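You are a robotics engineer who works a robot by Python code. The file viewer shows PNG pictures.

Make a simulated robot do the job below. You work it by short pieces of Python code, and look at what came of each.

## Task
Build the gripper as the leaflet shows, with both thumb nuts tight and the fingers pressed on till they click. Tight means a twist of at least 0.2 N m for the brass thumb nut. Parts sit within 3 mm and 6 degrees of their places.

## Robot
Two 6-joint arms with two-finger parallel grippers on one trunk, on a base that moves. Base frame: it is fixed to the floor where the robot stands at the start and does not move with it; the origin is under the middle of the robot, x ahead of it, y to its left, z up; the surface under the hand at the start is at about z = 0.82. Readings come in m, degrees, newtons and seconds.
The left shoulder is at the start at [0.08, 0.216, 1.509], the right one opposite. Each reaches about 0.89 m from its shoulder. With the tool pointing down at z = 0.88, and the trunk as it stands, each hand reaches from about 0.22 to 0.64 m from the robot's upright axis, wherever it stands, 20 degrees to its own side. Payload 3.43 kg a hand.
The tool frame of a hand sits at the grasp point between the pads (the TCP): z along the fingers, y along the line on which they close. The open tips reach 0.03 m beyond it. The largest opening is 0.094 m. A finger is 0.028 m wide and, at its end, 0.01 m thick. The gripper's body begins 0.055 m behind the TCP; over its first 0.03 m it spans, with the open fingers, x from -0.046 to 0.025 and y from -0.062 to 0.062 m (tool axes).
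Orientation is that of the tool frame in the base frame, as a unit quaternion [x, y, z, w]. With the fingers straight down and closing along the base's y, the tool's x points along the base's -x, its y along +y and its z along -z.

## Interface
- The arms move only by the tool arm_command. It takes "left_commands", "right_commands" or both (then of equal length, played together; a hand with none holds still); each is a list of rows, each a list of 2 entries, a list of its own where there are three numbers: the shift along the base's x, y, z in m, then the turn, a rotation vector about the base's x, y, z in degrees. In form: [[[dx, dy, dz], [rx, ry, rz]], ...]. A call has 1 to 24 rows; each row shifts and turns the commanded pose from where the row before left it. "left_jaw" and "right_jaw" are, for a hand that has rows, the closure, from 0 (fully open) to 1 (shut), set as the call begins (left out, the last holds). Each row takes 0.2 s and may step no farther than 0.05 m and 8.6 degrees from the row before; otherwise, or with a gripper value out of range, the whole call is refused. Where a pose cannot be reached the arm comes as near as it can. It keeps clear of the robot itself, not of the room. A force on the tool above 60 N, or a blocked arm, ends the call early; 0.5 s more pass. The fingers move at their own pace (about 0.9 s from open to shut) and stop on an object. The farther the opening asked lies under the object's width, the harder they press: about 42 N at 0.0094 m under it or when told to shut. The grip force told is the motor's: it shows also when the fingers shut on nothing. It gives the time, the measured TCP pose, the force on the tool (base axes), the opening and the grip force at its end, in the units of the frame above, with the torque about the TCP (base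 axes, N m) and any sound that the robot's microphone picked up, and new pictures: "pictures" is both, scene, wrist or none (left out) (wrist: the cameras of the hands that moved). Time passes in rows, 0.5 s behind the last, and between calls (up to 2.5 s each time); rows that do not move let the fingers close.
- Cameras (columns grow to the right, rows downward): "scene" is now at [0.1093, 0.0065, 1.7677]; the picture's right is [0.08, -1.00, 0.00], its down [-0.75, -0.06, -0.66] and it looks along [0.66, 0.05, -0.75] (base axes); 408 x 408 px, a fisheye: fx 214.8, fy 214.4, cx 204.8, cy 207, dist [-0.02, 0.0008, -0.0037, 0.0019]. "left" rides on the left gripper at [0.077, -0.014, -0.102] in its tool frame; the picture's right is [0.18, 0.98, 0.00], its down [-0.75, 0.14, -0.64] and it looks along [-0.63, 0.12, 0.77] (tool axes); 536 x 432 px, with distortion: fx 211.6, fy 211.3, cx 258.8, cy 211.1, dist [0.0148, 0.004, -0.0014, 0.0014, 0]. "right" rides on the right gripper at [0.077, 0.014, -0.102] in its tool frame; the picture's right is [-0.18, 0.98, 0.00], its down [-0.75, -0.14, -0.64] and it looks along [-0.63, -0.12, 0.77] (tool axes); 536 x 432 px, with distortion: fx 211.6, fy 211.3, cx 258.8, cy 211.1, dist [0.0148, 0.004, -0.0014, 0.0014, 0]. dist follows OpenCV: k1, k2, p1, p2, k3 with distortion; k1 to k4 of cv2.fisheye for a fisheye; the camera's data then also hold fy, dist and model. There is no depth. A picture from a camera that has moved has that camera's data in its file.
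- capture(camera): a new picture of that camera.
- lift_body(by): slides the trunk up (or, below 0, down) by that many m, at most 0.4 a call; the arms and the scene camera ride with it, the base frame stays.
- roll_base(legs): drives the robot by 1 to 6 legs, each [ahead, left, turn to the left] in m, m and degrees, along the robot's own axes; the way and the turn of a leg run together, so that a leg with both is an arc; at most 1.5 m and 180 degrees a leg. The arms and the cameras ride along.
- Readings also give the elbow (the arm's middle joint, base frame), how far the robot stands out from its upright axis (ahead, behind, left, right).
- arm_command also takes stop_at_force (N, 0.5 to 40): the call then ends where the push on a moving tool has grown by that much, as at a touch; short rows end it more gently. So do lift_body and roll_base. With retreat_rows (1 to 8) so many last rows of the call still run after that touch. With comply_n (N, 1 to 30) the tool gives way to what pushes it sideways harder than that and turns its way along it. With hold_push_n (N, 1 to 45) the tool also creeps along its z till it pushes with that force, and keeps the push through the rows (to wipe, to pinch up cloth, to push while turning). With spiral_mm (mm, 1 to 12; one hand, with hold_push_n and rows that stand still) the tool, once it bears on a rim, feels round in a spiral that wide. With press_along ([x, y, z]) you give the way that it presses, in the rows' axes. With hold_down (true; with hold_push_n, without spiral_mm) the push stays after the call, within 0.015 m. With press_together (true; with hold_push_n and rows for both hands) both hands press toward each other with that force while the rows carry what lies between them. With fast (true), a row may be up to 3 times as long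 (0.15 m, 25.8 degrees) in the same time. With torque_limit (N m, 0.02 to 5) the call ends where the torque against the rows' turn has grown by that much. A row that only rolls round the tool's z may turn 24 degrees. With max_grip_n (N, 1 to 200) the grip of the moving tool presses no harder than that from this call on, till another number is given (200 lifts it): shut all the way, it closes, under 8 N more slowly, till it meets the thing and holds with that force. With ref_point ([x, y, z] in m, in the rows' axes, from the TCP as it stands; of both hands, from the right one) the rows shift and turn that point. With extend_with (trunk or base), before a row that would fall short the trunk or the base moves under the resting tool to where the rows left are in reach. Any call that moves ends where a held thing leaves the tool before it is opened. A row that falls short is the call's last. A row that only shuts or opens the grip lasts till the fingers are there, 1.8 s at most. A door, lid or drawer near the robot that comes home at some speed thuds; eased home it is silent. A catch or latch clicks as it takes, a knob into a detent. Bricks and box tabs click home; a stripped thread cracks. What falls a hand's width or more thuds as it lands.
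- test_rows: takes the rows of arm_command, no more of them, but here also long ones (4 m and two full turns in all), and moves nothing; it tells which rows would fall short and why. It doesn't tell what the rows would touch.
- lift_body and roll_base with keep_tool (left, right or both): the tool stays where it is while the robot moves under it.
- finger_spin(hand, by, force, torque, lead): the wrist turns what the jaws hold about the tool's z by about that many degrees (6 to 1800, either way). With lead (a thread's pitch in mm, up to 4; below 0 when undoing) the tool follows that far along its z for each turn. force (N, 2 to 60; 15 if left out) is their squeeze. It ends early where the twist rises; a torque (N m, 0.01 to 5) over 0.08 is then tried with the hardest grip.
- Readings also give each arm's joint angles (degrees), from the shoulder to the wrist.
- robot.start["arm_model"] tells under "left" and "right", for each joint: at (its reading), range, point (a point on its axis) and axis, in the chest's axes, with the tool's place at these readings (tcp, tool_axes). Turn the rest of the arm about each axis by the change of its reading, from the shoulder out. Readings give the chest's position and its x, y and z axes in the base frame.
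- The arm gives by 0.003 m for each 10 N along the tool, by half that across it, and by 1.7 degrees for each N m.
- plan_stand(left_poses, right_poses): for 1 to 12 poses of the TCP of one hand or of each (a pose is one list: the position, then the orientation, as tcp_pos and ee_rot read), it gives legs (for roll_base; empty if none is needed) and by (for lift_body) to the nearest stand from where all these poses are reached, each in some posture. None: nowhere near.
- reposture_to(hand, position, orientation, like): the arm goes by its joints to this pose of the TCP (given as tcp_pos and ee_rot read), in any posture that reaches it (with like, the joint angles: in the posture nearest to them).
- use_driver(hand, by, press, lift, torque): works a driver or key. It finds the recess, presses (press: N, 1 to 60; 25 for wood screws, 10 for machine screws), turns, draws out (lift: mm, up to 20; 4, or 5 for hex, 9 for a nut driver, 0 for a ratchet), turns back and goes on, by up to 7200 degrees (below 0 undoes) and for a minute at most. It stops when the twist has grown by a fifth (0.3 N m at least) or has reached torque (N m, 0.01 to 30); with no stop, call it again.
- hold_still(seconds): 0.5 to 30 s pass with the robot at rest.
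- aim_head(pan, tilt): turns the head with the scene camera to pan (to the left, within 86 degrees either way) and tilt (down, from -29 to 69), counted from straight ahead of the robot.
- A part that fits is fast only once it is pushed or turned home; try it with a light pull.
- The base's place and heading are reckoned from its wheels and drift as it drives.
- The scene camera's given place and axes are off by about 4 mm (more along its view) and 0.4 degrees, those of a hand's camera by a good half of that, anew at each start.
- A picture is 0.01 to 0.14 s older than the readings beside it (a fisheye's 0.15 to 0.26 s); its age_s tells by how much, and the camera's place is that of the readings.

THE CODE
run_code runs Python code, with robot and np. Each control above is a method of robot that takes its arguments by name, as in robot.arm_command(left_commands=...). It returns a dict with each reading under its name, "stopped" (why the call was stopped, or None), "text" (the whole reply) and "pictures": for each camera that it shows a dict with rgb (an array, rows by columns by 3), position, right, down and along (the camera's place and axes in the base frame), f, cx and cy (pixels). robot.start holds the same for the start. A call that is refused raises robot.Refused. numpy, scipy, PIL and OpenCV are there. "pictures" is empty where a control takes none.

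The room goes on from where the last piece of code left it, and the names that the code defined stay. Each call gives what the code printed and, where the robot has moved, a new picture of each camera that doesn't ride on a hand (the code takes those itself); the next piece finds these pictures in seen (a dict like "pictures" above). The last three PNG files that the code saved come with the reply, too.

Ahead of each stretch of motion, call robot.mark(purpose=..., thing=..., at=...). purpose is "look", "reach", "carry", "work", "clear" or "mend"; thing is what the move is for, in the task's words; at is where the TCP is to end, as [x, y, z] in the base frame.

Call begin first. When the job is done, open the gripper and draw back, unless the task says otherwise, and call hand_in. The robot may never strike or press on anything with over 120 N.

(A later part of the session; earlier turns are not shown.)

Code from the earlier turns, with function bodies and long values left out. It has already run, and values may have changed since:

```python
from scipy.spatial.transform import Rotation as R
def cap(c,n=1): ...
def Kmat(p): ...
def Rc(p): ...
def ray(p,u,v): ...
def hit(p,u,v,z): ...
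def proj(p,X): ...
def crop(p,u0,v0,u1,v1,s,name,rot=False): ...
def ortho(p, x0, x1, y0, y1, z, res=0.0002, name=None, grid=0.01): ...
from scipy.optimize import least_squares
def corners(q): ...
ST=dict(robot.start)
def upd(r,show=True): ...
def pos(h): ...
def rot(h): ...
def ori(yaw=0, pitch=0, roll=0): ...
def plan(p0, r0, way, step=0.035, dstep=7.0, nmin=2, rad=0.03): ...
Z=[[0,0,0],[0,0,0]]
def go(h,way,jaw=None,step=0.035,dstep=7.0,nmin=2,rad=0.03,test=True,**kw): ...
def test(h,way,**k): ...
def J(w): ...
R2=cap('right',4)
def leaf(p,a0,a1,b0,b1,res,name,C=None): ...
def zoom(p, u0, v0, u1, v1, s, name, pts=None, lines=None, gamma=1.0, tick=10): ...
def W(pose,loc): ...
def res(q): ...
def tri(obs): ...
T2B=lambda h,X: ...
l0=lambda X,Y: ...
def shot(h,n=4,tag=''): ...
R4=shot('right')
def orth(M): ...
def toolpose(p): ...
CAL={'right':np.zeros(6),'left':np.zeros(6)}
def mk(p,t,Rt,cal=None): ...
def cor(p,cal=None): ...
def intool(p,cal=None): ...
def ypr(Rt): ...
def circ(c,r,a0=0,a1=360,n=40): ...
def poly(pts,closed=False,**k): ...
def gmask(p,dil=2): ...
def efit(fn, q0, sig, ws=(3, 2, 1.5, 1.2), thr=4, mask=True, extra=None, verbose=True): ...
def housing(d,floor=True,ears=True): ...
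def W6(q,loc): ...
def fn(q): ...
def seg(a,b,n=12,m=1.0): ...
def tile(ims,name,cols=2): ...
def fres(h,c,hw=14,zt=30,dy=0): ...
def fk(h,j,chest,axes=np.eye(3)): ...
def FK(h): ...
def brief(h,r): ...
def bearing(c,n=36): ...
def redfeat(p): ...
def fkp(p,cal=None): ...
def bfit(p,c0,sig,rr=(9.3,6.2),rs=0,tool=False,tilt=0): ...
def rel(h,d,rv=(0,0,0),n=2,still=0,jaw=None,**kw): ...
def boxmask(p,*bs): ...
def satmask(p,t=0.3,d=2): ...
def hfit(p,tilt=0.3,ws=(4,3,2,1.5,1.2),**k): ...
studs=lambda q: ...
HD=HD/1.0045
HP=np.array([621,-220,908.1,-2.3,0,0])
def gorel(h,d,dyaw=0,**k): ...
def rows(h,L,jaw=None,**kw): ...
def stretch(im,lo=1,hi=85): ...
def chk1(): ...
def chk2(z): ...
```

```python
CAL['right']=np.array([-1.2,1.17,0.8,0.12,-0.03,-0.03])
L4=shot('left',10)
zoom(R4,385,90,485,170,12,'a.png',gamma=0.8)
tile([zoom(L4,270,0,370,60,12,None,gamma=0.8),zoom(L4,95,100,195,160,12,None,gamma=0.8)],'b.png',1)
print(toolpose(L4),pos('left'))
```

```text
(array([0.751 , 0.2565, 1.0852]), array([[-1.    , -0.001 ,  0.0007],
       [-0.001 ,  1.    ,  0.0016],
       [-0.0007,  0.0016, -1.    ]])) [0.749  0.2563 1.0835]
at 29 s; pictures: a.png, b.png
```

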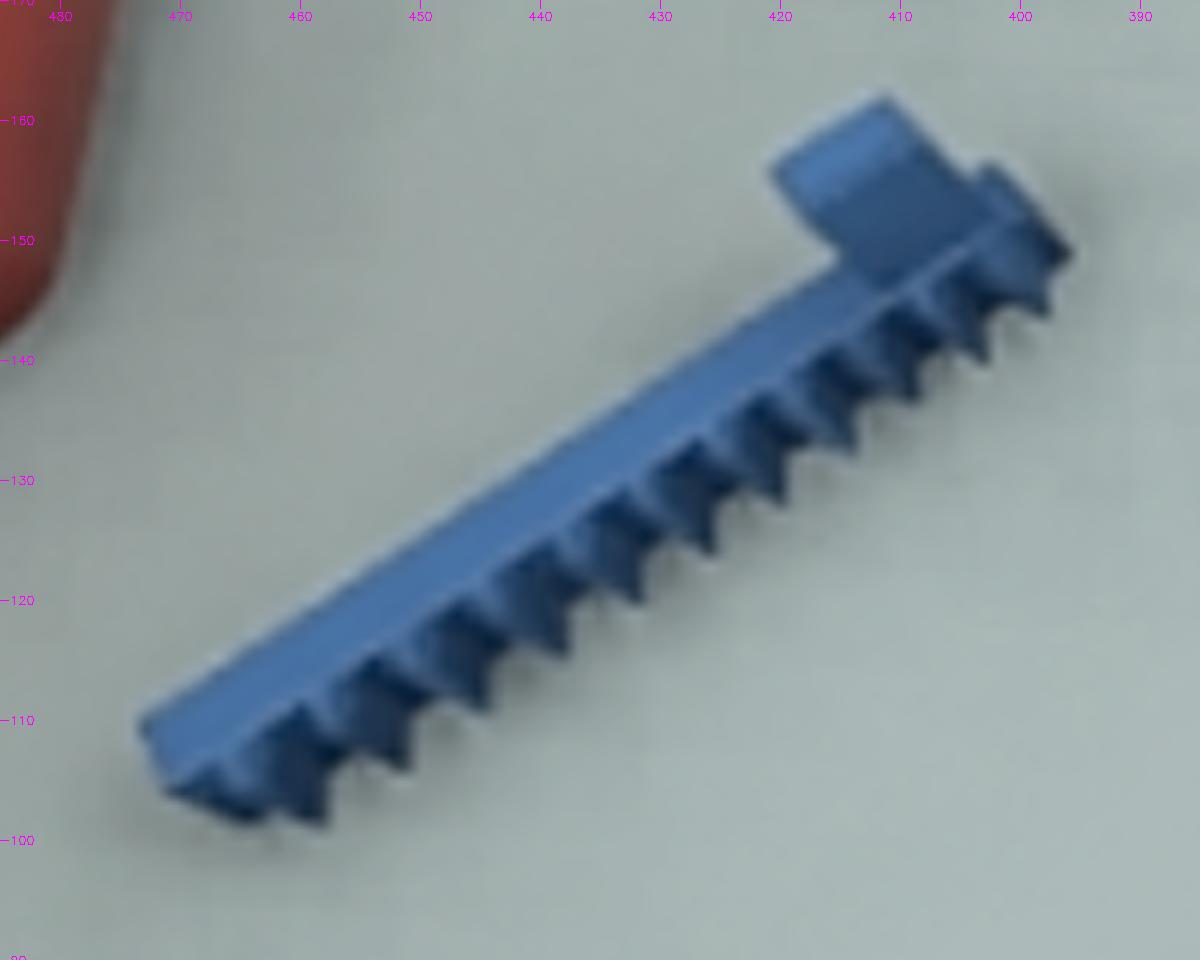

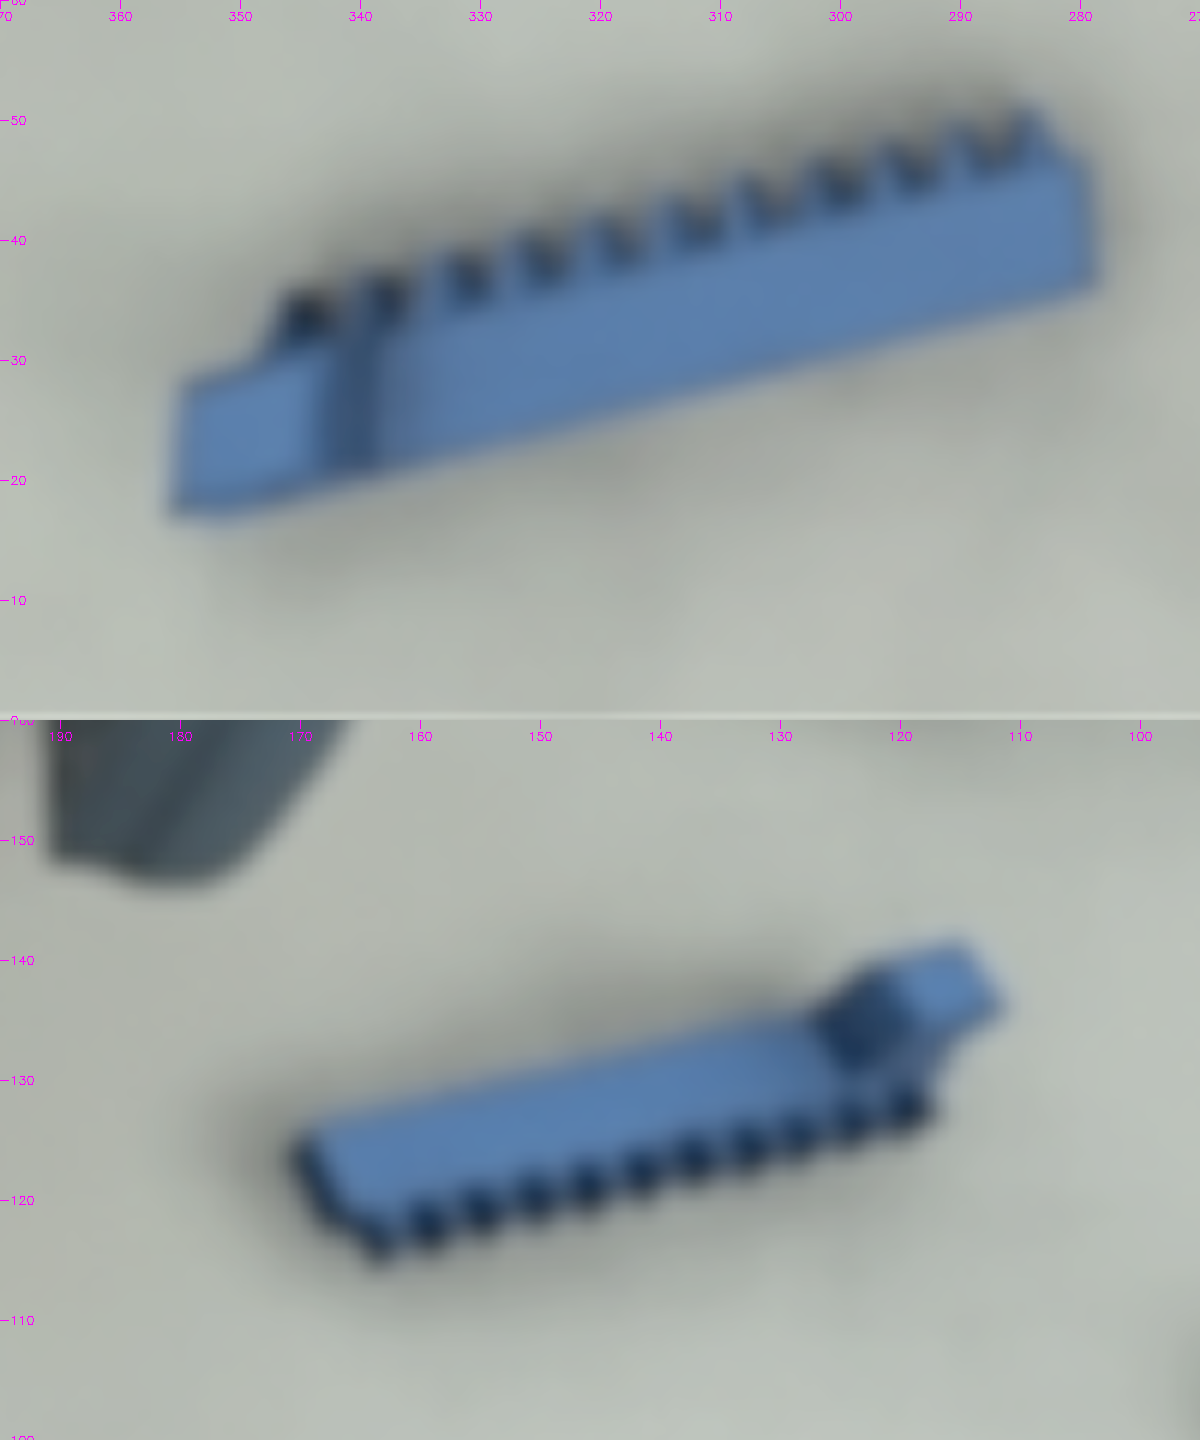

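```python
RN=['L','e','w','h','th','b0','pt','pl','pw','H']; RD0=[90,10,12,13,5.6,-4,7.854,14,11,28]
ob=[]
p4=cor(R4); l4=cor(L4); p2=cor(R2)
d4={'w/2,L-e,h':(137,725),'-w/2,L-e,h':(165,793),'-w/2,L-e,0':(247,829),'w/2,-e,h':(992,160),'-w/2,-e,0':(1074,253),'pw/2-1,pl/2-1,H':(772,168),'pw/2-1,-pl/2+1,H':(886,93),'-pw/2,pl/2,h':(877,291),'-pw/2,-pl/2,h':(997,215),'pw/2,pl/2,h':(840,258)}
for k,x in enumerate([(1049,317),(987,363),(918,404),(855,455),(785,505),(715,555),(642,603),(567,657),(490,713),(410,772),(326,827)]): d4['-w/2-th,b0+%d*pt,0'%k]=x
ob+=[(0,p4,k,(485-a/12,170-b/12)) for k,(a,b) in d4.items()]
ob+=[(1,l4,k,(195-a/12,160-(b-720)/12)) for k,(a,b) in {'w/2,L-e,h':(313,1128),'pw/2-1,-pl/2+1,H':(962,936),'-pw/2+1,-pl/2+1,H':(1008,1010),'-w/2-th,b0+10*pt,0':(378,1265),'-w/2-th,b0+9*pt,0':(432,1252),'-w/2-th,b0,0':(905,1135),'pw/2,pl/2,h':(812,1012)}.items()]
ob+=[(2,l4,k,(370-a/12,60-b/12)) for k,(a,b) in {'w/2,L-e,h':(1097,289),'-w/2,L-e,h':(1080,157),'pw/2,-pl/2,H-2':(167,515),'-pw/2,-pl/2,H-2':(183,383),'-w/2-th,b0+10*pt,5':(1028,103),'-w/2-th,b0,h-3':(290,292),'pw/2,pl/2,h':(380,470)}.items()]
def res(q):
    d=dict(zip(RN,q[9:])); return np.r_[np.concatenate([proj(p,W([q[3*i],q[3*i+1],820,q[3*i+2]],eval(k,{},d)))[0]-uv for i,p,k,uv in ob]),(q[9:]-RD0)*0.03]
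s=least_squares(res,[840,44,22,840,44,22,640,345,195]+RD0); print(s.x[:9].reshape(3,3),dict(zip(RN,s.x[9:].round(2))),np.sqrt(np.mean(s.fun**2)))
RD=s.x[9:]; RK=s.x[:9].reshape(3,3)
for z in (0.83,0.85): print('tip2',hit(l4,535.5-385/3,299.5-605/3,z))
P7=lambda p,o:list(p)+list(o.as_quat())
print(robot.plan_stand(left_poses=[P7([0.64,0.345,0.868],ori(15)),P7([0.84,0.044,0.868],ori(22)),P7([0.643,-0.276,0.94],ori(-2)),P7([0.643,-0.276,1.0],ori(-2))],right_poses=[P7([0.6,-0.44,1.0],ori(0))])['text'])
print(robot.plan_stand(left_poses=[P7([0.64,0.345,0.868],ori(15)),P7([0.6,-0.164,0.94],ori(-2)),P7([0.6,-0.164,1.0],ori(-2))])['text'])
```

```text
[[836.6976  41.8872  23.841 ]
 [840.7073  43.6649  22.8208]
 [649.4203 343.6177 201.5177]] {'L': np.float64(89.45), 'e': np.float64(9.87), 'w': np.float64(10.41), 'h': np.float64(13.18), 'th': np.float64(6.03), 'b0': np.float64(-3.82), 'pt': np.float64(7.81), 'pl': np.float64(14.57), 'pw': np.float64(9.82), 'H': np.float64(32.91)} 0.31365377547769496
tip2 [0.7089 0.4734 0.83  ]
tip2 [0.7069 0.4603 0.85  ]
legs: [[0.0, 0.075, 0.0], [0.0, 0.0, -30.0]]
by: -0.1
legs: [[0.0, 0.0, -15.0]]
by: 0.0
at 29 s; pictures: scene
```

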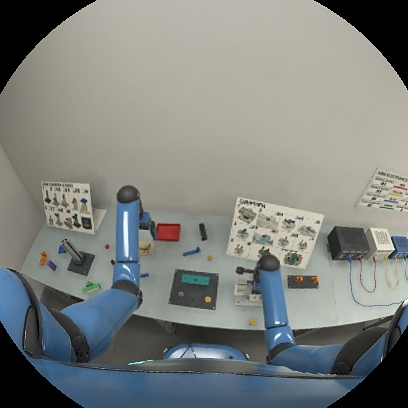

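```python
def rowto(p0,r0,p1,r1): return [(np.array(p1)-p0).tolist(),np.degrees((r1*r0.inv()).as_rotvec()).tolist()]
def tl(left=None,right=None):
    a={}; n=max(len(left or []),len(right or []))
    for h,w in (('left',left),('right',right)):
        if w:
            p,r_=pos(h),rot(h); L=[]
            for q,o in w: L.append(rowto(p,r_,q,o)); p,r_=np.array(q),o
            a[h+'_commands']=L+[Z]*(n-len(L))
    print(robot.test_rows(**a)['text']); print('--')
park=[([0.62,-0.22,1.0],ori(-80)),([0.58,-0.46,1.03],ori(0))]
tl(left=[([0.65,0.344,0.95],ori(21)),([0.65,0.344,0.868],ori(21)),([0.63,0.2,1.0],ori(10)),([0.6,-0.164,1.0],ori(-2)),([0.6,-0.164,0.94],ori(-2))],right=park)
tl(left=[([0.65,0.344,0.95],ori(21)),([0.65,0.344,0.868],ori(21)),([0.63,0.2,1.0],ori(10)),([0.62,-0.177,1.06],ori(-2)),([0.62,-0.177,1.0],ori(-2)),([0.62,-0.263,1.0],ori(-2)),([0.643,-0.276,0.94],ori(-2))],right=park)
tl(left=[([0.84,0.044,0.95],ori(22)),([0.84,0.044,0.868],ori(22))])
tl(right=[([0.62,-0.22,1.0],ori(-80)),([0.84,0.044,0.95],ori(22)),([0.84,0.044,0.868],ori(22))])
tl(right=[([0.62,-0.22,1.0],ori(-80)),([0.597,0.1,0.95],ori(-50)),([0.597,0.1,0.856],ori(-50)),([0.672,0.04,0.865],ori(-92))])
print(robot.plan_stand(right_poses=[P7([0.84,0.044,0.868],ori(22))])['text'])
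print(robot.plan_stand(right_poses=[P7([0.80,-0.02,0.855],ori(0))])['text'])
print(robot.plan_stand(left_poses=[P7([0.84,0.044,0.868],ori(22))])['text'])
```

```text
every row is in reach
--
left hand would fall short: row 7 (row 7: the arm is stretched; short by 0.01 m and 0.0 degrees; no clear posture reaches the last pose from here; it does with the base -0.071 m ahead and -0.071 to the left and the trunk moved by -0.15; with extend_with the robot looks for a place from which the rows are in reach)
--
left hand would fall short: row 1, 2 (row 1: the arm is stretched; short by 0.006 m and 0.0 degrees; the last pose is in reach with the trunk moved by -0.1 m; with extend_with the robot looks for a place from which the rows are in reach)
--
right hand would fall short: row 2, 3 (row 2: the arm is stretched; short by 0.064 m and 19.0 degrees; the last pose is in reach with the trunk moved by -0.25 m; with extend_with the robot looks for a place from which the rows are in reach)
--
every row is in reach
--
legs: [[0.0, 0.15, 0.0], [0.0, 0.0, 30.0]]
by: -0.2
legs: [[0.0, 0.0, 30.0]]
by: -0.2
legs: [[0.0, 0.0, -30.0]]
by: -0.2
at 29 s; pictures: scene
```

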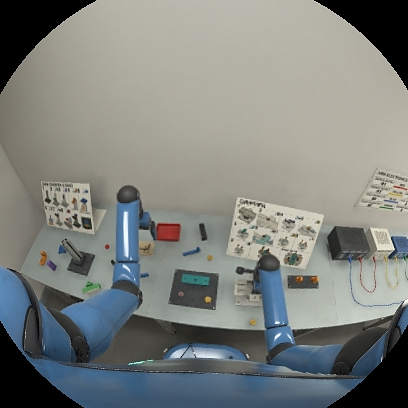

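```python
for dz in (0.08,0.11,0.14):
    print(dz)
    pk=[([0.62,-0.22,1.0],ori(-80)),([0.66,-0.46,1.03+dz],ori(0,10))]
    tl(left=[([0.84,0.044,0.95+dz],ori(22)),([0.84,0.044,0.872+dz],ori(22)),([0.8,0.0,1.0+dz],ori(10)),([0.643,-0.276,0.995+dz],ori(-2)),([0.643,-0.276,0.944+dz],ori(-2))],right=pk)
tl(left=[([0.65,0.344,0.95],ori(21)),([0.65,0.344,0.868],ori(21)),([0.62,-0.177,1.07],ori(-2)),([0.62,-0.263,1.07],ori(-2)),([0.62,-0.263,1.01],ori(-2))],right=park)
for dz in (0.05,0.08,0.11): tl(right=[([0.62,-0.22,1.0],ori(-80)),([0.80,-0.02,0.855+dz],ori(0)),([0.67,-0.22,1.0+dz],ori(0)),([0.67,-0.22,0.95+dz],ori(0)),([0.62,-0.22,0.98+dz],ori(0))])
```

```text
0.08
left hand would fall short: row 2 (row 2: the arm is stretched; short by 0.005 m and 0.0 degrees; no clear posture reaches the last pose from here; it does with the base -0.071 m ahead and -0.071 to the left and the trunk moved by -0.15; with extend_with the robot looks for a place from which the rows are in reach)
--
0.11
right hand would fall short: row 2, 3, 4, 5 (row 2: joint 5 at its end (1 is at the shoulder); short by 0.085 m and 24.0 degrees; no clear posture reaches the last pose from here; it does with the base 0.0 m ahead and 0.1 to the left; it does with the tool turned by [-15.0, 0.0, -3.0] degrees about the base axes; with extend_with the robot looks for a place from which the rows are in reach)
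--
0.14
right hand would fall short: row 2, 3, 4, 5 (row 2: joint 5 at its end (1 is at the shoulder); short by 0.159 m and 43.0 degrees; no clear posture reaches the last pose from here; it does with the base -0.071 m ahead and 0.071 to the left; it does with the tool turned by [0.0, -15.0, 0.0] degrees about the base axes; with extend_with the robot looks for a place from which the rows are in reach)
--
every row is in reach
--
right hand would fall short: row 2 (row 2: the arm is stretched; short by 0.028 m and 8.0 degrees; another posture of the arm reaches the last pose; with extend_with the robot looks for a place from which the rows are in reach)
--
right hand would fall short: row 2, 3, 5 (row 2: the arm is stretched; short by 0.009 m and 2.0 degrees; no clear posture reaches the last pose from here; it does with the base -0.071 m ahead and 0.071 to the left; it does with the tool turned by [11.0, -11.0, 0.0] degrees about the base axes; with extend_with the robot looks for a place from which the rows are in reach)
--
right hand would fall short: row 3, 5 (row 3: joint 5 at its end (1 is at the shoulder); short by 0.071 m and 0.0 degrees; no clear posture reaches the last pose from here; it does with the base -0.141 m ahead and 0.141 to the left; it does with the tool turned by [11.0, -11.0, 0.0] degrees about the base axes; with extend_with the robot looks for a place from which the rows are in reach)
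--
at 29 s; pictures: scene
```

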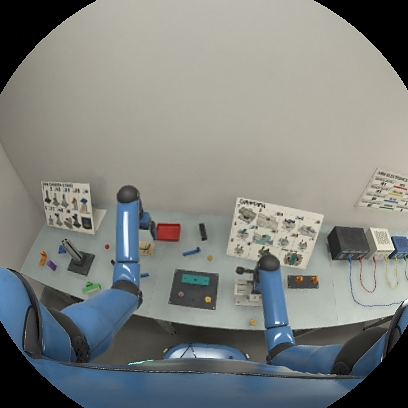

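```python
robot.mark(purpose='clear',thing='bearing',at=[0.57,-0.42,1.04])
p=pos('right')
go('right',[(p+[0,0,0.075],None),([0.57,-0.42,1.04],ori(-5))],dstep=7.5)
robot.mark(purpose='reach',thing='rack',at=[0.649,0.344,0.872])
go('left',[([0.655,0.338,0.96],ori(20)),([0.649,0.344,0.908],ori(21.5))],jaw=J(0.036))
L5=shot('left',6); R11=shot('right',6)
RD=np.array([90,10,11,13.2,6,-3.9,7.854,14.5,10,33])
def rackwire(d):
    L,e,w,h,th,b0,pt,pl,pw,H=d
    cs=poly([(w/2,-e,h),(w/2,L-e,h),(-w/2,L-e,h),(-w/2,-e,h)],True)+poly([(w/2,-e,0),(w/2,L-e,0),(-w/2,L-e,0),(-w/2,-e,0)],True)+poly([(pw/2,-pl/2,H),(pw/2,pl/2,H),(-pw/2,pl/2,H),(-pw/2,-pl/2,H)],True)
    return cs+[seg((-w/2-th,b0+k*pt,0),(-w/2-th,b0+k*pt,h-3),m=0) for k in range(11)]
zoom(cor(L5),120,90,310,220,7,'a.png',gamma=0.8,lines=[W([649.4,343.6,820,201.5],c) for c in rackwire(RD)])
zoom(R11,100,40,535,260,3,'b.png')
```

```text
right t 32.1 pos [0.5695, -0.4201, 1.0388] ypr [-5.5   0.22  0.13] | fk [ 0.5702 -0.4212  1.0373] [-5.38  0.22  0.01] | F [-0.5, 0.1, 0.3] T [0.0, 0.0, 0.02] open 0.0281 gf 0.1 chest [0.1838, -0.0406, 1.5075] stopped None
left t 34.2 pos [0.6484, 0.3449, 0.9076] ypr [21.43 -0.    0.  ] | fk [0.6481 0.3437 0.9077] [21.49  0.01  0.01] | F [-0.5, -0.5, -0.1] T [0.0, 0.03, 0.01] open 0.0356 gf 0.1 chest [0.1836, -0.0407, 1.5075] stopped None
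at 34 s; pictures: scene, a.png, b.png
```

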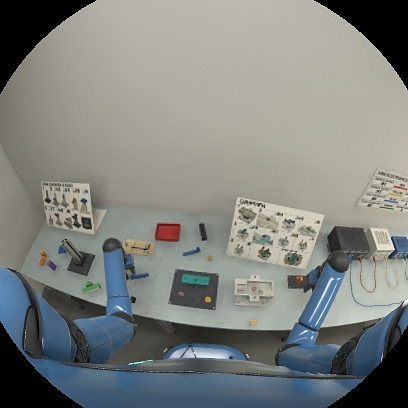

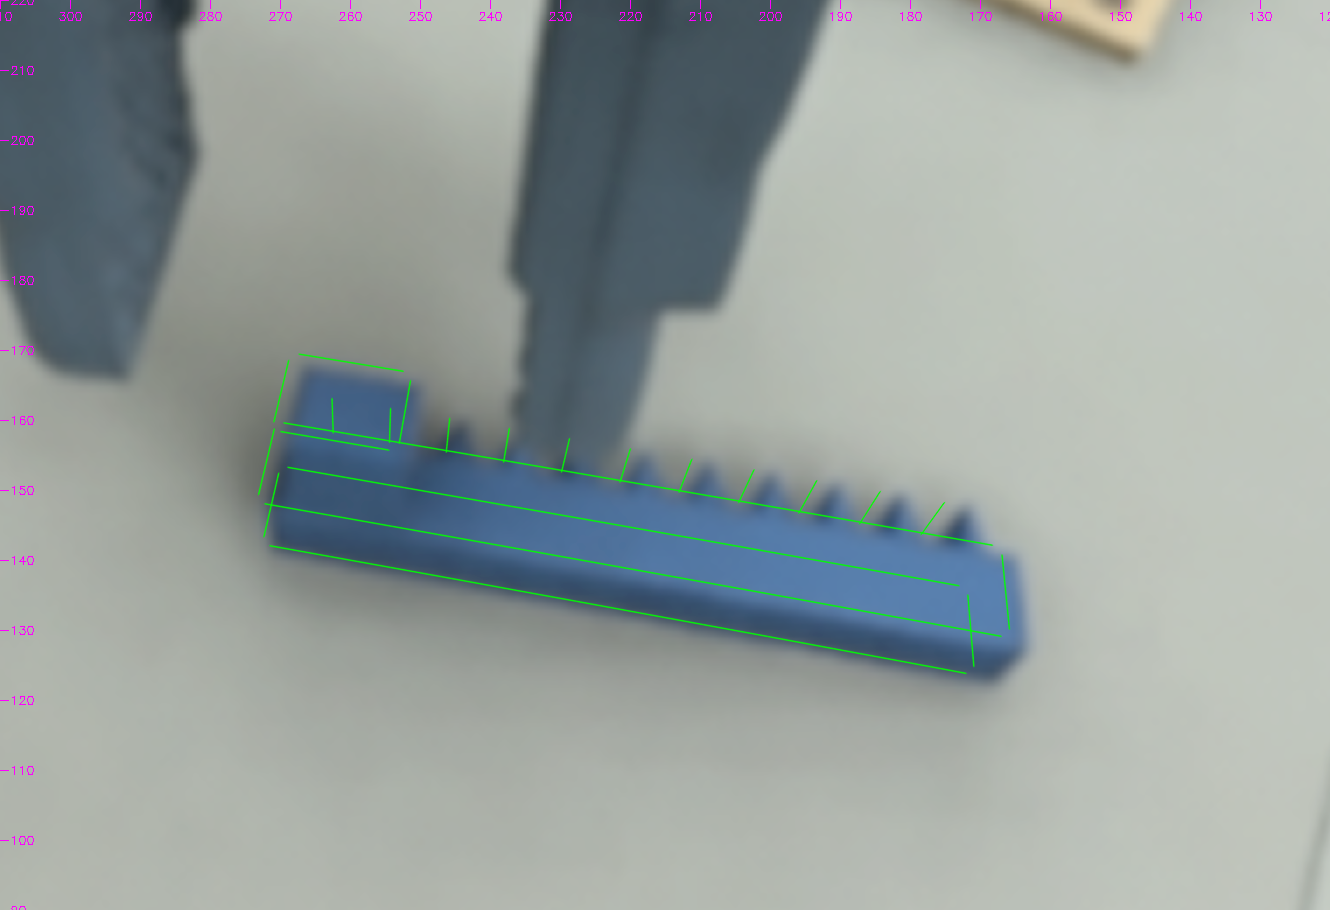

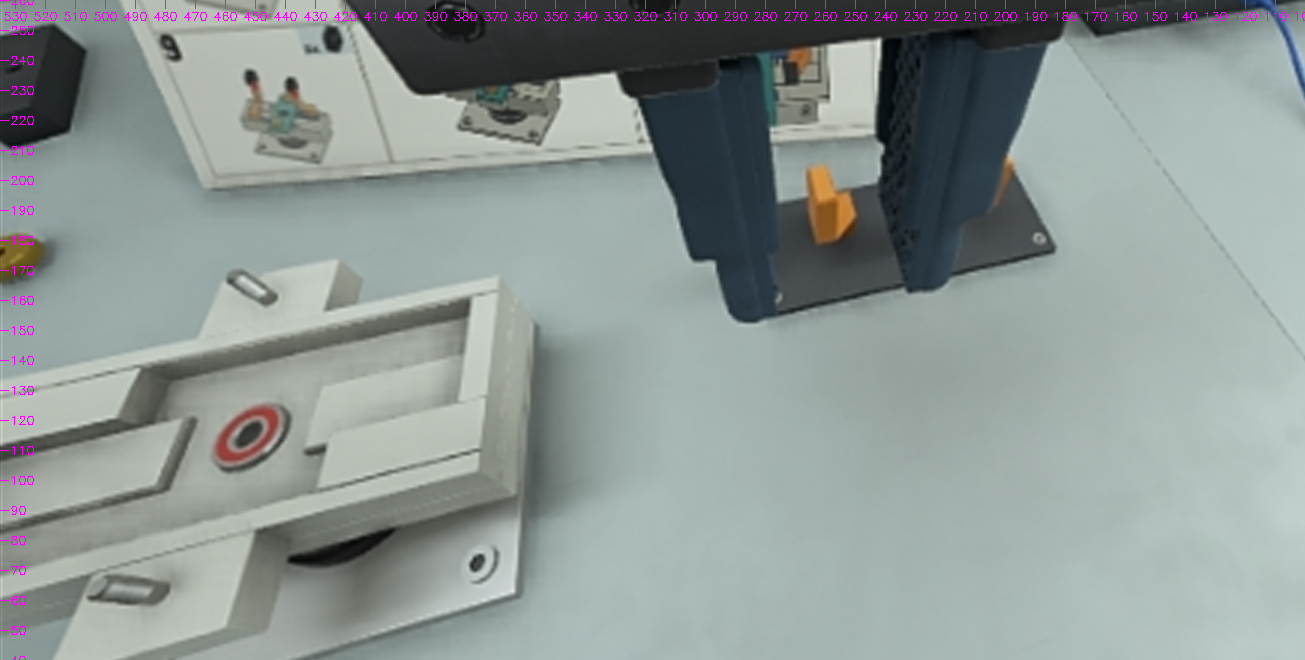

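```python
def rackvis(d,cl):
    # edges seen from a camera at cl (rack frame, mm)
    L,e,w,h,th,b0,pt,pl,pw,H=d; cs=[seg((w/2,24,h),(w/2,L-e,h),n=24),seg((w/2,L-e,h),(-w/2,L-e,h),m=2)]
    if cl[0]>15: cs+=[seg((w/2,-e,0),(w/2,L-e,0),n=30,m=3),seg((w/2,L-e,0),(w/2,L-e,h),m=3,n=8),seg((w/2,-e,0),(w/2,-e,h),m=3,n=8)]
    if cl[0]<-15: cs+=[seg((-w/2,L-e,0),(-w/2,L-e,h),m=3,n=8),seg((-w/2,-e,0),(-w/2,-e,h),m=3,n=8)]
    if cl[1]<-40: cs+=[seg((w/2,-e,0),(-w/2,-e,0),m=2,n=8)]
    return cs
def loc(q,X): return R.from_euler('ZYX',q[3:6],degrees=True).inv().apply(np.array(X)*1000-q[:3])
def rfit(ps,q0,sig,dsig=[0]*10,post=False,ws=(3,2,1.5,1.5)):
    cl=[loc(np.array(q0,float),p['position']) for p in ps]
    def fn(q):
        d=q[6:]; pl,pw,H=d[7:]
        ex=poly([(pw/2,-pl/2,H),(pw/2,pl/2,H),(-pw/2,pl/2,H),(-pw/2,-pl/2,H)],True,n=6,m=2.5) if post else []
        return [(p,[W6(q,c) for c in rackvis(d,c_)+ex]) for p,c_ in zip(ps,cl)]
    return efit(fn,np.r_[q0,RD],list(sig)+list(dsig),ws=ws,mask=False,thr=3)
l5=cor(L5)
q=rfit([l5],[649,342,820,201.5,0,0],[3,3,0,2,0,0],[1,1,1,1,0,0,0,1,1,1],post=True); print(q,l5['t'])
zoom(l5,150,110,290,180,9,'a.png',gamma=0.8,lines=[W6(q,c) for c in rackwire(q[6:])])
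```

```text
n 105 of 106 med|e| 0.1
[648.9967 341.6547 820.     201.5059   0.       0.      90.9662  10.1408  10.4221  11.5176   6.      -3.9      7.854   14.7925  10.1396  32.4444] [0.6485 0.3422 0.9093]
at 34 s; pictures: a.png
```

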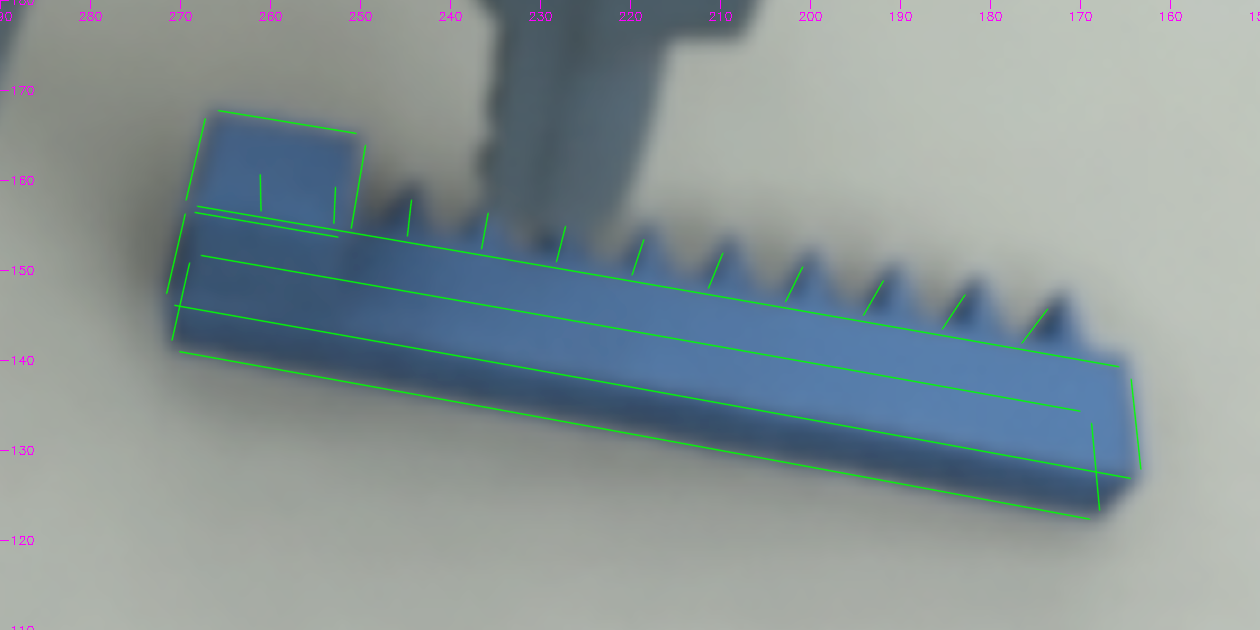

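```python
RD=np.array([90.4,10,11.8,12,5.8,-3.9,7.854,14.4,10,32])
gorel('left',[0.8,-0.4,-38],step=0.012)
rows('left',[[0,0,0]],jaw=1.0,max_grip_n=35)
L6=shot('left',6); l6=cor(L6)
q=rfit([l6],[649.5,342,820,201.5,0,0],[3,3,0,2,0,0],[1,1,0,1,0,0,0,0,0,0]); print(q,l6['t'])
zoom(l6,120,120,300,220,7,'a.png',gamma=0.8,lines=[W6(q,c) for c in rackwire(q[6:])])
assert 0.011<ST['left_opening']<0.017
tg=W6(HP,(-24.2,55.2,0))[0]; print(tg)
robot.mark(purpose='carry',thing='rack',at=[tg[0],tg[1],0.944])
p=pos('left')
go('left',[(p+[0,0,0.05],None),([0.62,0.12,0.995],ori(8)),([tg[0],tg[1],0.995],ori(-2.3)),([tg[0],tg[1],0.972],ori(-2.3))],rad=0.03)
L7=shot('left',6); R12=shot('right',6)
zoom(L7,40,60,340,240,4,'b.png'); zoom(R12,335,40,535,240,5,'c.png')
```

```text
left t 35.4 pos [0.6487, 0.3437, 0.8716] ypr [21.43 -0.11  0.02] | fk [0.6496 0.3428 0.8702] [21.39 -0.11 -0.  ] | F [-0.6, 0.1, 0.1] T [-0.02, 0.0, 0.0] open 0.0356 gf 0.1 chest [0.184, -0.0405, 1.5075] stopped None
left t 37.0 pos [0.6483, 0.3436, 0.8714] ypr [21.43 -0.11  0.02] | fk [0.6494 0.3427 0.8697] [21.39 -0.1   0.  ] | F [-0.2, 0.8, -0.1] T [-0.01, 0.01, 0.03] open 0.0127 gf 31.8 chest [0.1839, -0.0406, 1.5075] stopped None
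   > left_mean force: [-0.01, -0.08, -0.02]
   > right_mean force: [0.19, 0.22, -0.12]
   n 81 of 82 med|e| 0.09
[649.7163 343.5386 820.     201.4639   0.       0.      90.6189  10.1485  11.8     11.6504   5.8     -3.9      7.854   14.4     10.      32.    ] [0.6502 0.3437 0.8709]
[ 0.599  -0.1639  0.9081]
left t 41.1 pos [0.5983, -0.1644, 0.9712] ypr [-1.83  0.11  0.  ] | fk [ 0.5988 -0.1641  0.9709] [-1.9   0.07  0.05] | F [-0.6, -0.3, -0.8] T [0.0, 0.03, -0.03] open 0.0127 gf 32.2 chest [0.1832, -0.0404, 1.5083] stopped None
at 41 s; pictures: scene, a.png, b.png, c.png
```

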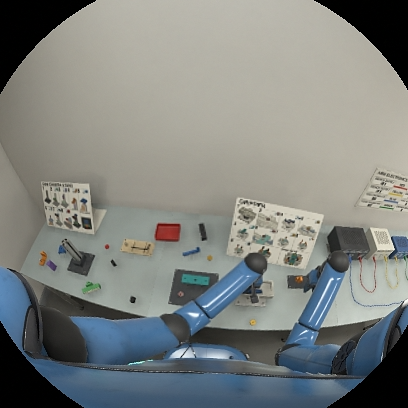

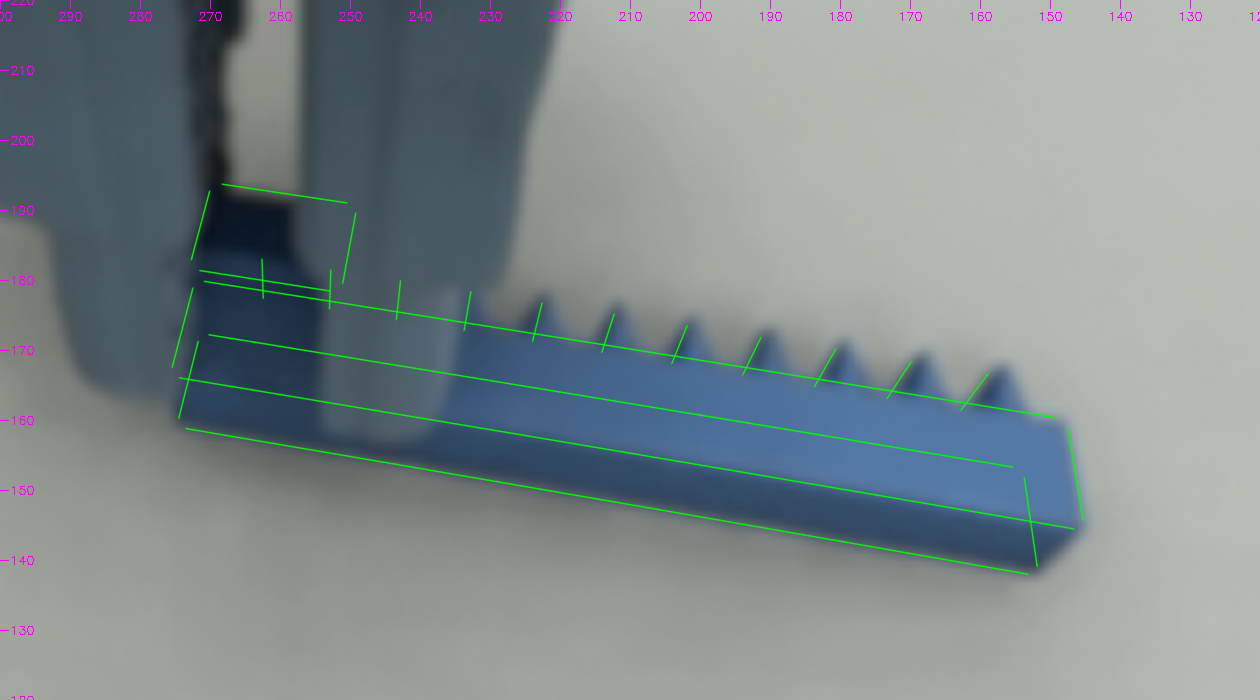

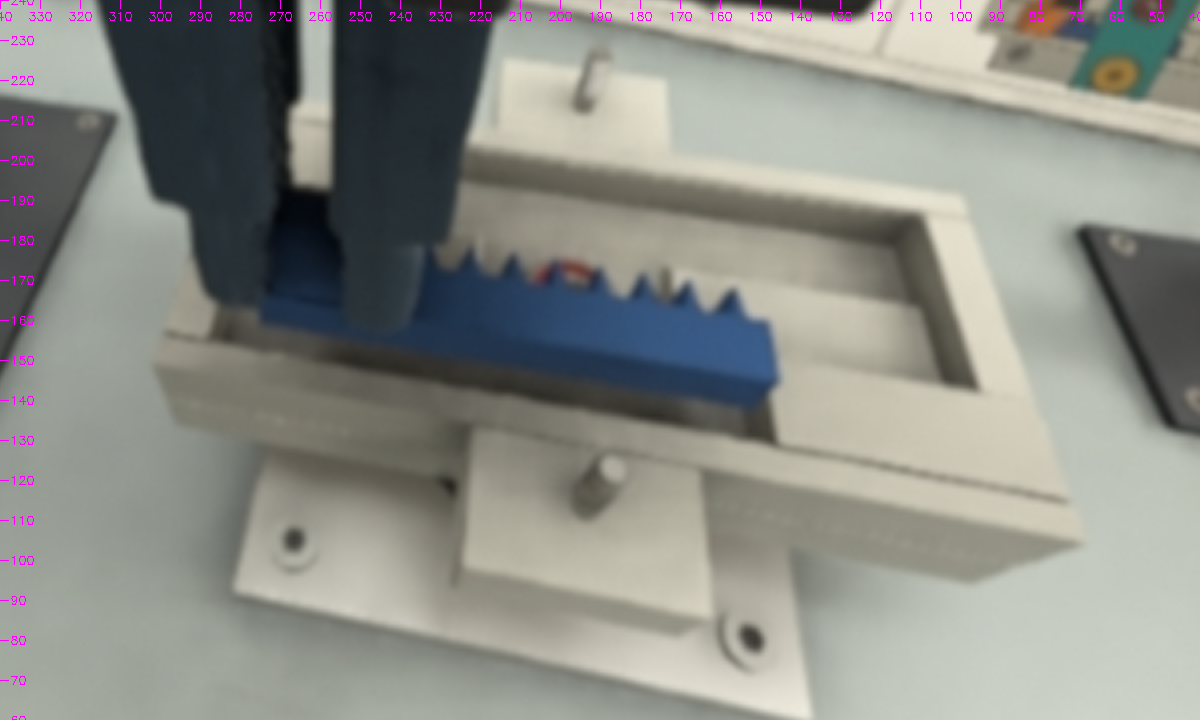

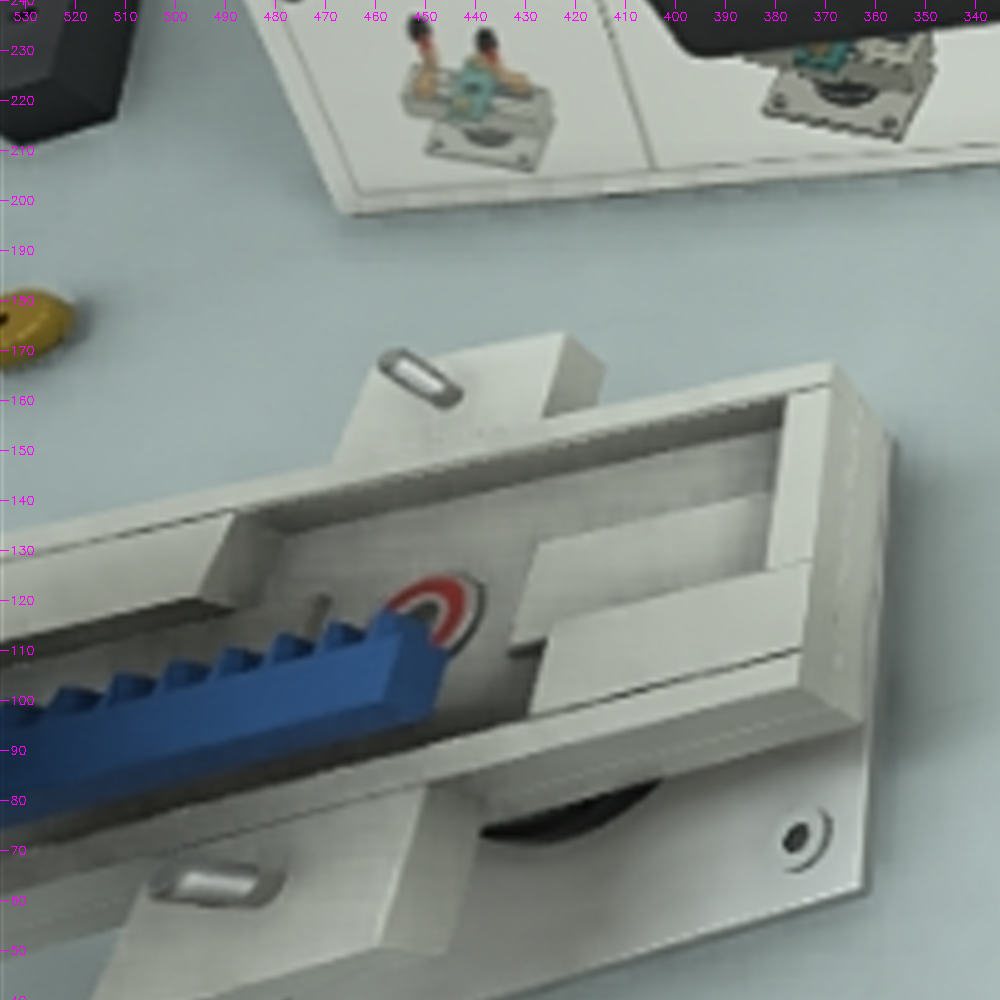

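```python
def reg(p,h):
    # the camera re-expressed so that the housing sits at HP
    Rh=R.from_euler('ZYX',h[3:6],degrees=True); R0_=R.from_euler('ZYX',HP[3:6],degrees=True); Q=(R0_*Rh.inv()).as_matrix()
    q=dict(p); f=lambda X:Q@(X-h[:3]/1000)+HP[:3]/1000
    q['position']=f(p['position']); q['t']=f(p['t']); q['Rt']=Q@p['Rt']
    for k in('right','down','along'): q[k]=Q@p[k]
    return q
RD[3]=11.8
l7=cor(L7); hl=hfit(l7); r12=cor(R12); hr=hfit(r12); print(hl,hr,hfit(cor(R11)))
l7=reg(l7,hl); r12=reg(r12,hr)
q0=np.r_[l7['t']*1000+[-0.5,0,-50.9],178,0,0]
qa=rfit([l7],q0,[3,3,0,2,0,0]); print('left only',loc(HP,qa[:3]/1000),qa[3:6])
def fn(q):
    L,e,w,h=q[6:10]
    return [(l7,[W6(q,c) for c in rackvis(q[6:],[70,0,0])]),(r12,[W6(q,c) for c in [seg((w/2,30,0),(w/2,L-e,0),n=24,m=3),seg((w/2,L-e,0),(-w/2,L-e,0),m=2),seg((-w/2,L-e,0),(-w/2,L-e,h),m=2),seg((w/2,L-e,0),(w/2,L-e,h),m=2),seg((w/2,L-e,h),(-w/2,L-e,h),m=2),seg((w/2,30,h),(w/2,L-e,h),m=3)]])]
q=efit(fn,qa,[3,3,3,2,1,1,0.5,0,0.5,0.5]+[0]*6,ws=(3,2,1.5,1.5),mask=False,thr=3); print('both',loc(HP,q[:3]/1000),q[3:],loc(HP,W6(q,(0,80,0))[0]), 'tcp',loc(HP,l7['t']))
tile([zoom(l7,130,110,310,190,7,None,lines=[W6(q,c) for c in rackwire(q[6:])]+[W6(HP,c) for c in housing(HD)]),zoom(r12,400,60,535,130,9,None,lines=[W6(q,c) for c in rackwire(q[6:])]+[W6(HP,c) for c in housing(HD)])],'a.png',1)
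```

```text
n 194 of 352 med|e| 0.2
   n 238 of 352 med|e| 0.2
   n 279 of 352 med|e| 0.19
[ 621.8084 -218.2239  909.6918   -2.4137   -0.1381    0.0228] [ 619.3929 -218.9748  905.5499   -2.2408    0.0314   -0.1422] [ 621.1638 -219.6997  907.4414   -2.3083   -0.0674   -0.1377]
   n 73 of 82 med|e| 0.1
left only [-24.3543  53.5127  11.5248] [178.288   0.      0.   ]
   n 72 of 82 med|e| 0.1
   n 71 of 84 med|e| 0.1
both [-24.5232  53.7119  11.6483] [177.672   -0.081    0.605   90.1257  10.      11.4035  12.2361   5.8     -3.9      7.854   14.4     10.      32.    ] [-24.5611 -26.2837  12.493 ] tcp [-23.9199  53.4838  62.4248]
at 41 s; pictures: a.png
```

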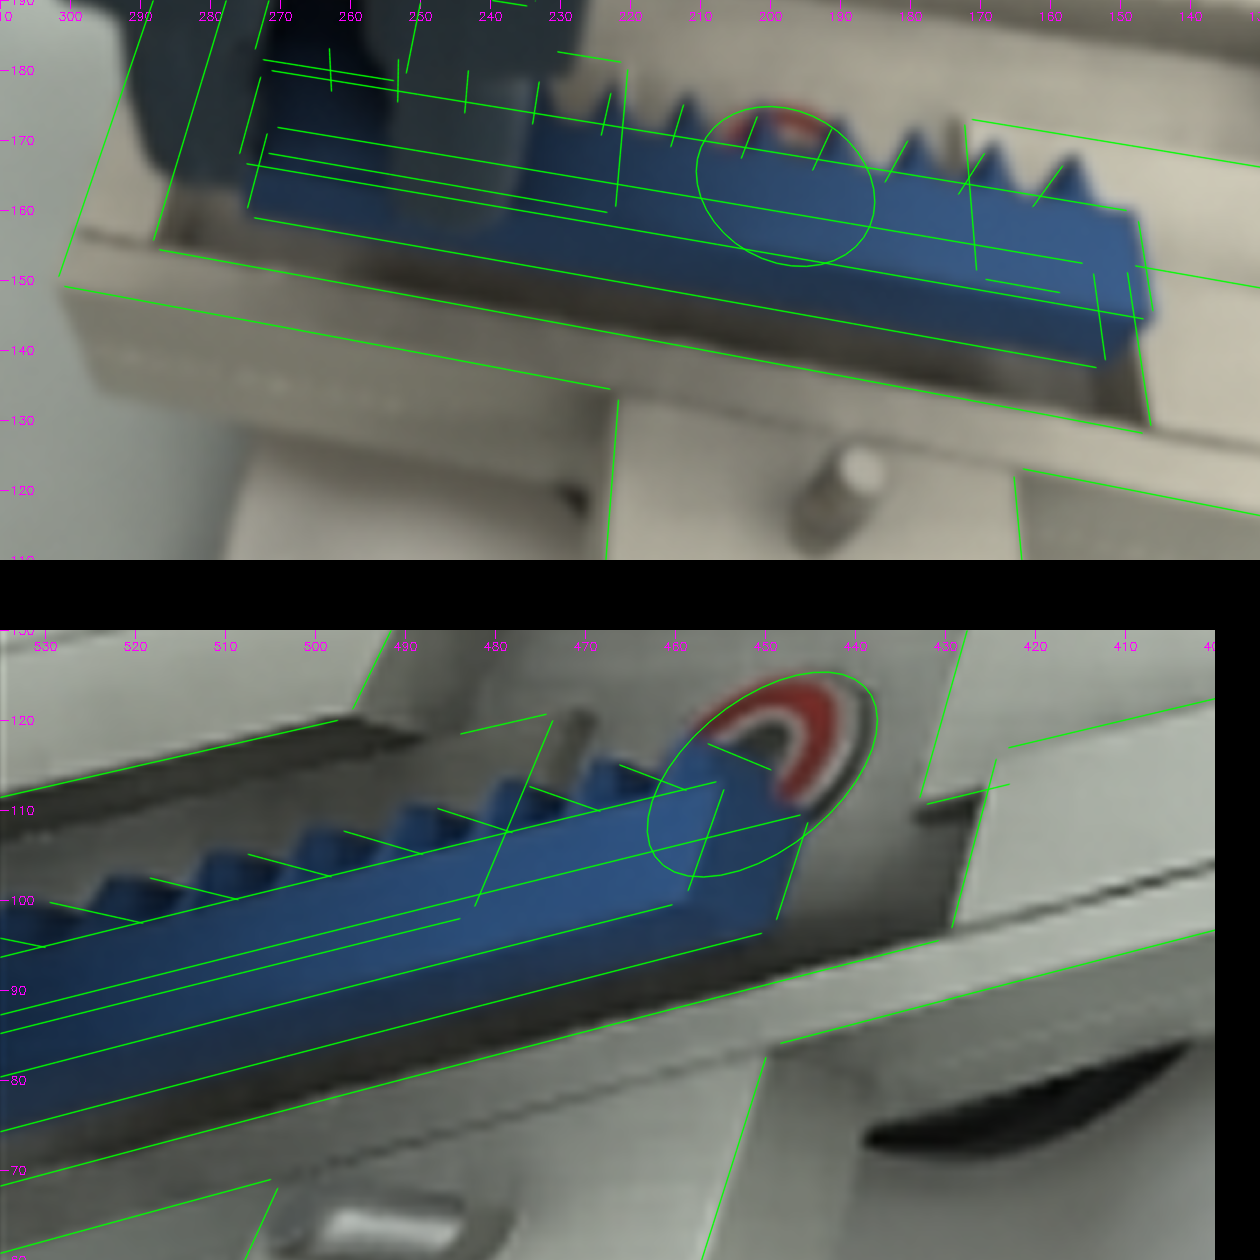

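```python
RD[:4]=[90,10,11.5,12]
rows('left',[[0.3,0.43,-3]]*3+[[0,0,-1.5]]*10+[[0,0,-0.8]]*6,stop_at_force=3)
def rchk():
    l=cor(shot('left',6)); l=reg(l,hfit(l)); r=cor(shot('right',6)); r=reg(r,hfit(r))
    return l,r
l,r=rchk(); print('tcp',loc(HP,l['t']))
tile([zoom(l,130,120,310,220,6,None,gamma=0.8),zoom(r,370,60,535,150,7,None,gamma=0.8)],'a.png',1)
```

```text
left t 44.4 pos [0.6009, -0.163, 0.95] ypr [-2.06  0.11  0.12] | fk [ 0.6006 -0.1624  0.9494] [-1.91 -0.01  0.16] | F [0.5, 0.2, -0.5] T [0.02, 0.02, -0.01] open 0.0127 gf 31.5 chest [0.1837, -0.0401, 1.5089] stopped stopped in row 14 (left hand): the force on the tool changed by as much as was asked; the commanded pose now lies on the row's line, as far along as the tool got
   > stopped in row 14 (left hand): the force on the tool changed by as much as was asked; the commanded pose now lies on the row's line, as far along as the tool got
   n 198 of 352 med|e| 0.2
   n 237 of 352 med|e| 0.2
tcp [-22.3491  53.6614  40.1392]
at 44 s; pictures: scene, a.png
```

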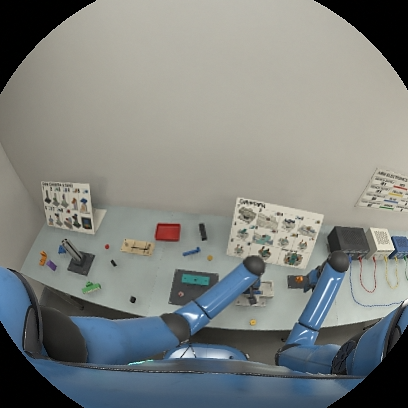

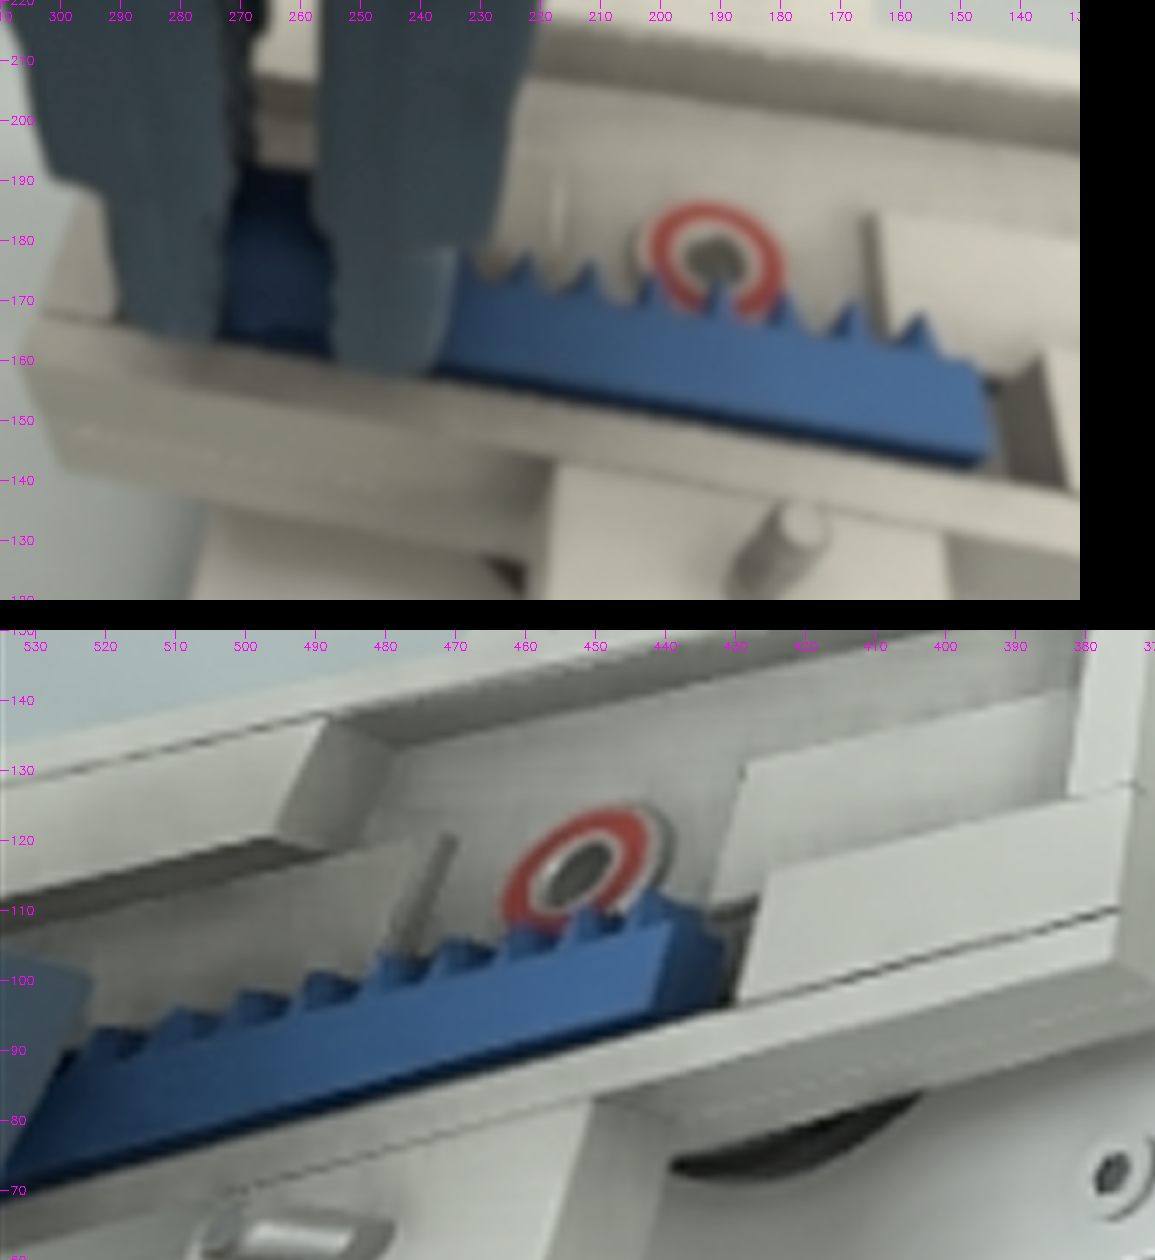

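```python
def rfit2(l,r,q0,zs=3,ts=1):
    def fn(q):
        L,e,w,h=q[6:10]
        cs=[seg((w/2,24,h),(w/2,L-e,h),n=24),seg((w/2,L-e,h),(-w/2,L-e,h),m=2)]
        return [(l,[W6(q,c) for c in cs]),(r,[W6(q,c) for c in cs+[seg((-w/2,L-e,0),(-w/2,L-e,h),m=2)]])]
    q=efit(fn,np.r_[q0,RD],[3,3,zs,2,ts,ts]+[0]*10,ws=(2,1.5,1.5),mask=False,thr=3); print('both',loc(HP,q[:3]/1000),q[3:6],'free end',loc(HP,W6(q,(0,80,0))[0]), 'tcp',loc(HP,l['t']))
    tile([zoom(l,130,120,310,200,7,None,lines=[W6(q,c) for c in rackwire(q[6:])]+[W6(HP,c) for c in housing(HD)]),zoom(r,400,60,535,130,9,None,lines=[W6(q,c) for c in rackwire(q[6:])]+[W6(HP,c) for c in housing(HD)])],'a.png',1)
    return q
q=rfit2(l,r,np.r_[l['t']*1000+[-0.5,0,-50.8],177.7,0,0])
```

```text
n 36 of 36 med|e| 0.19
   n 43 of 48 med|e| 0.09
both [-23.2614  53.2465  -9.9877] [177.7782   0.3398   0.8663] free end [-23.1593 -26.7443  -8.7782] tcp [-22.3491  53.6614  40.1392]
at 44 s; pictures: a.png
```

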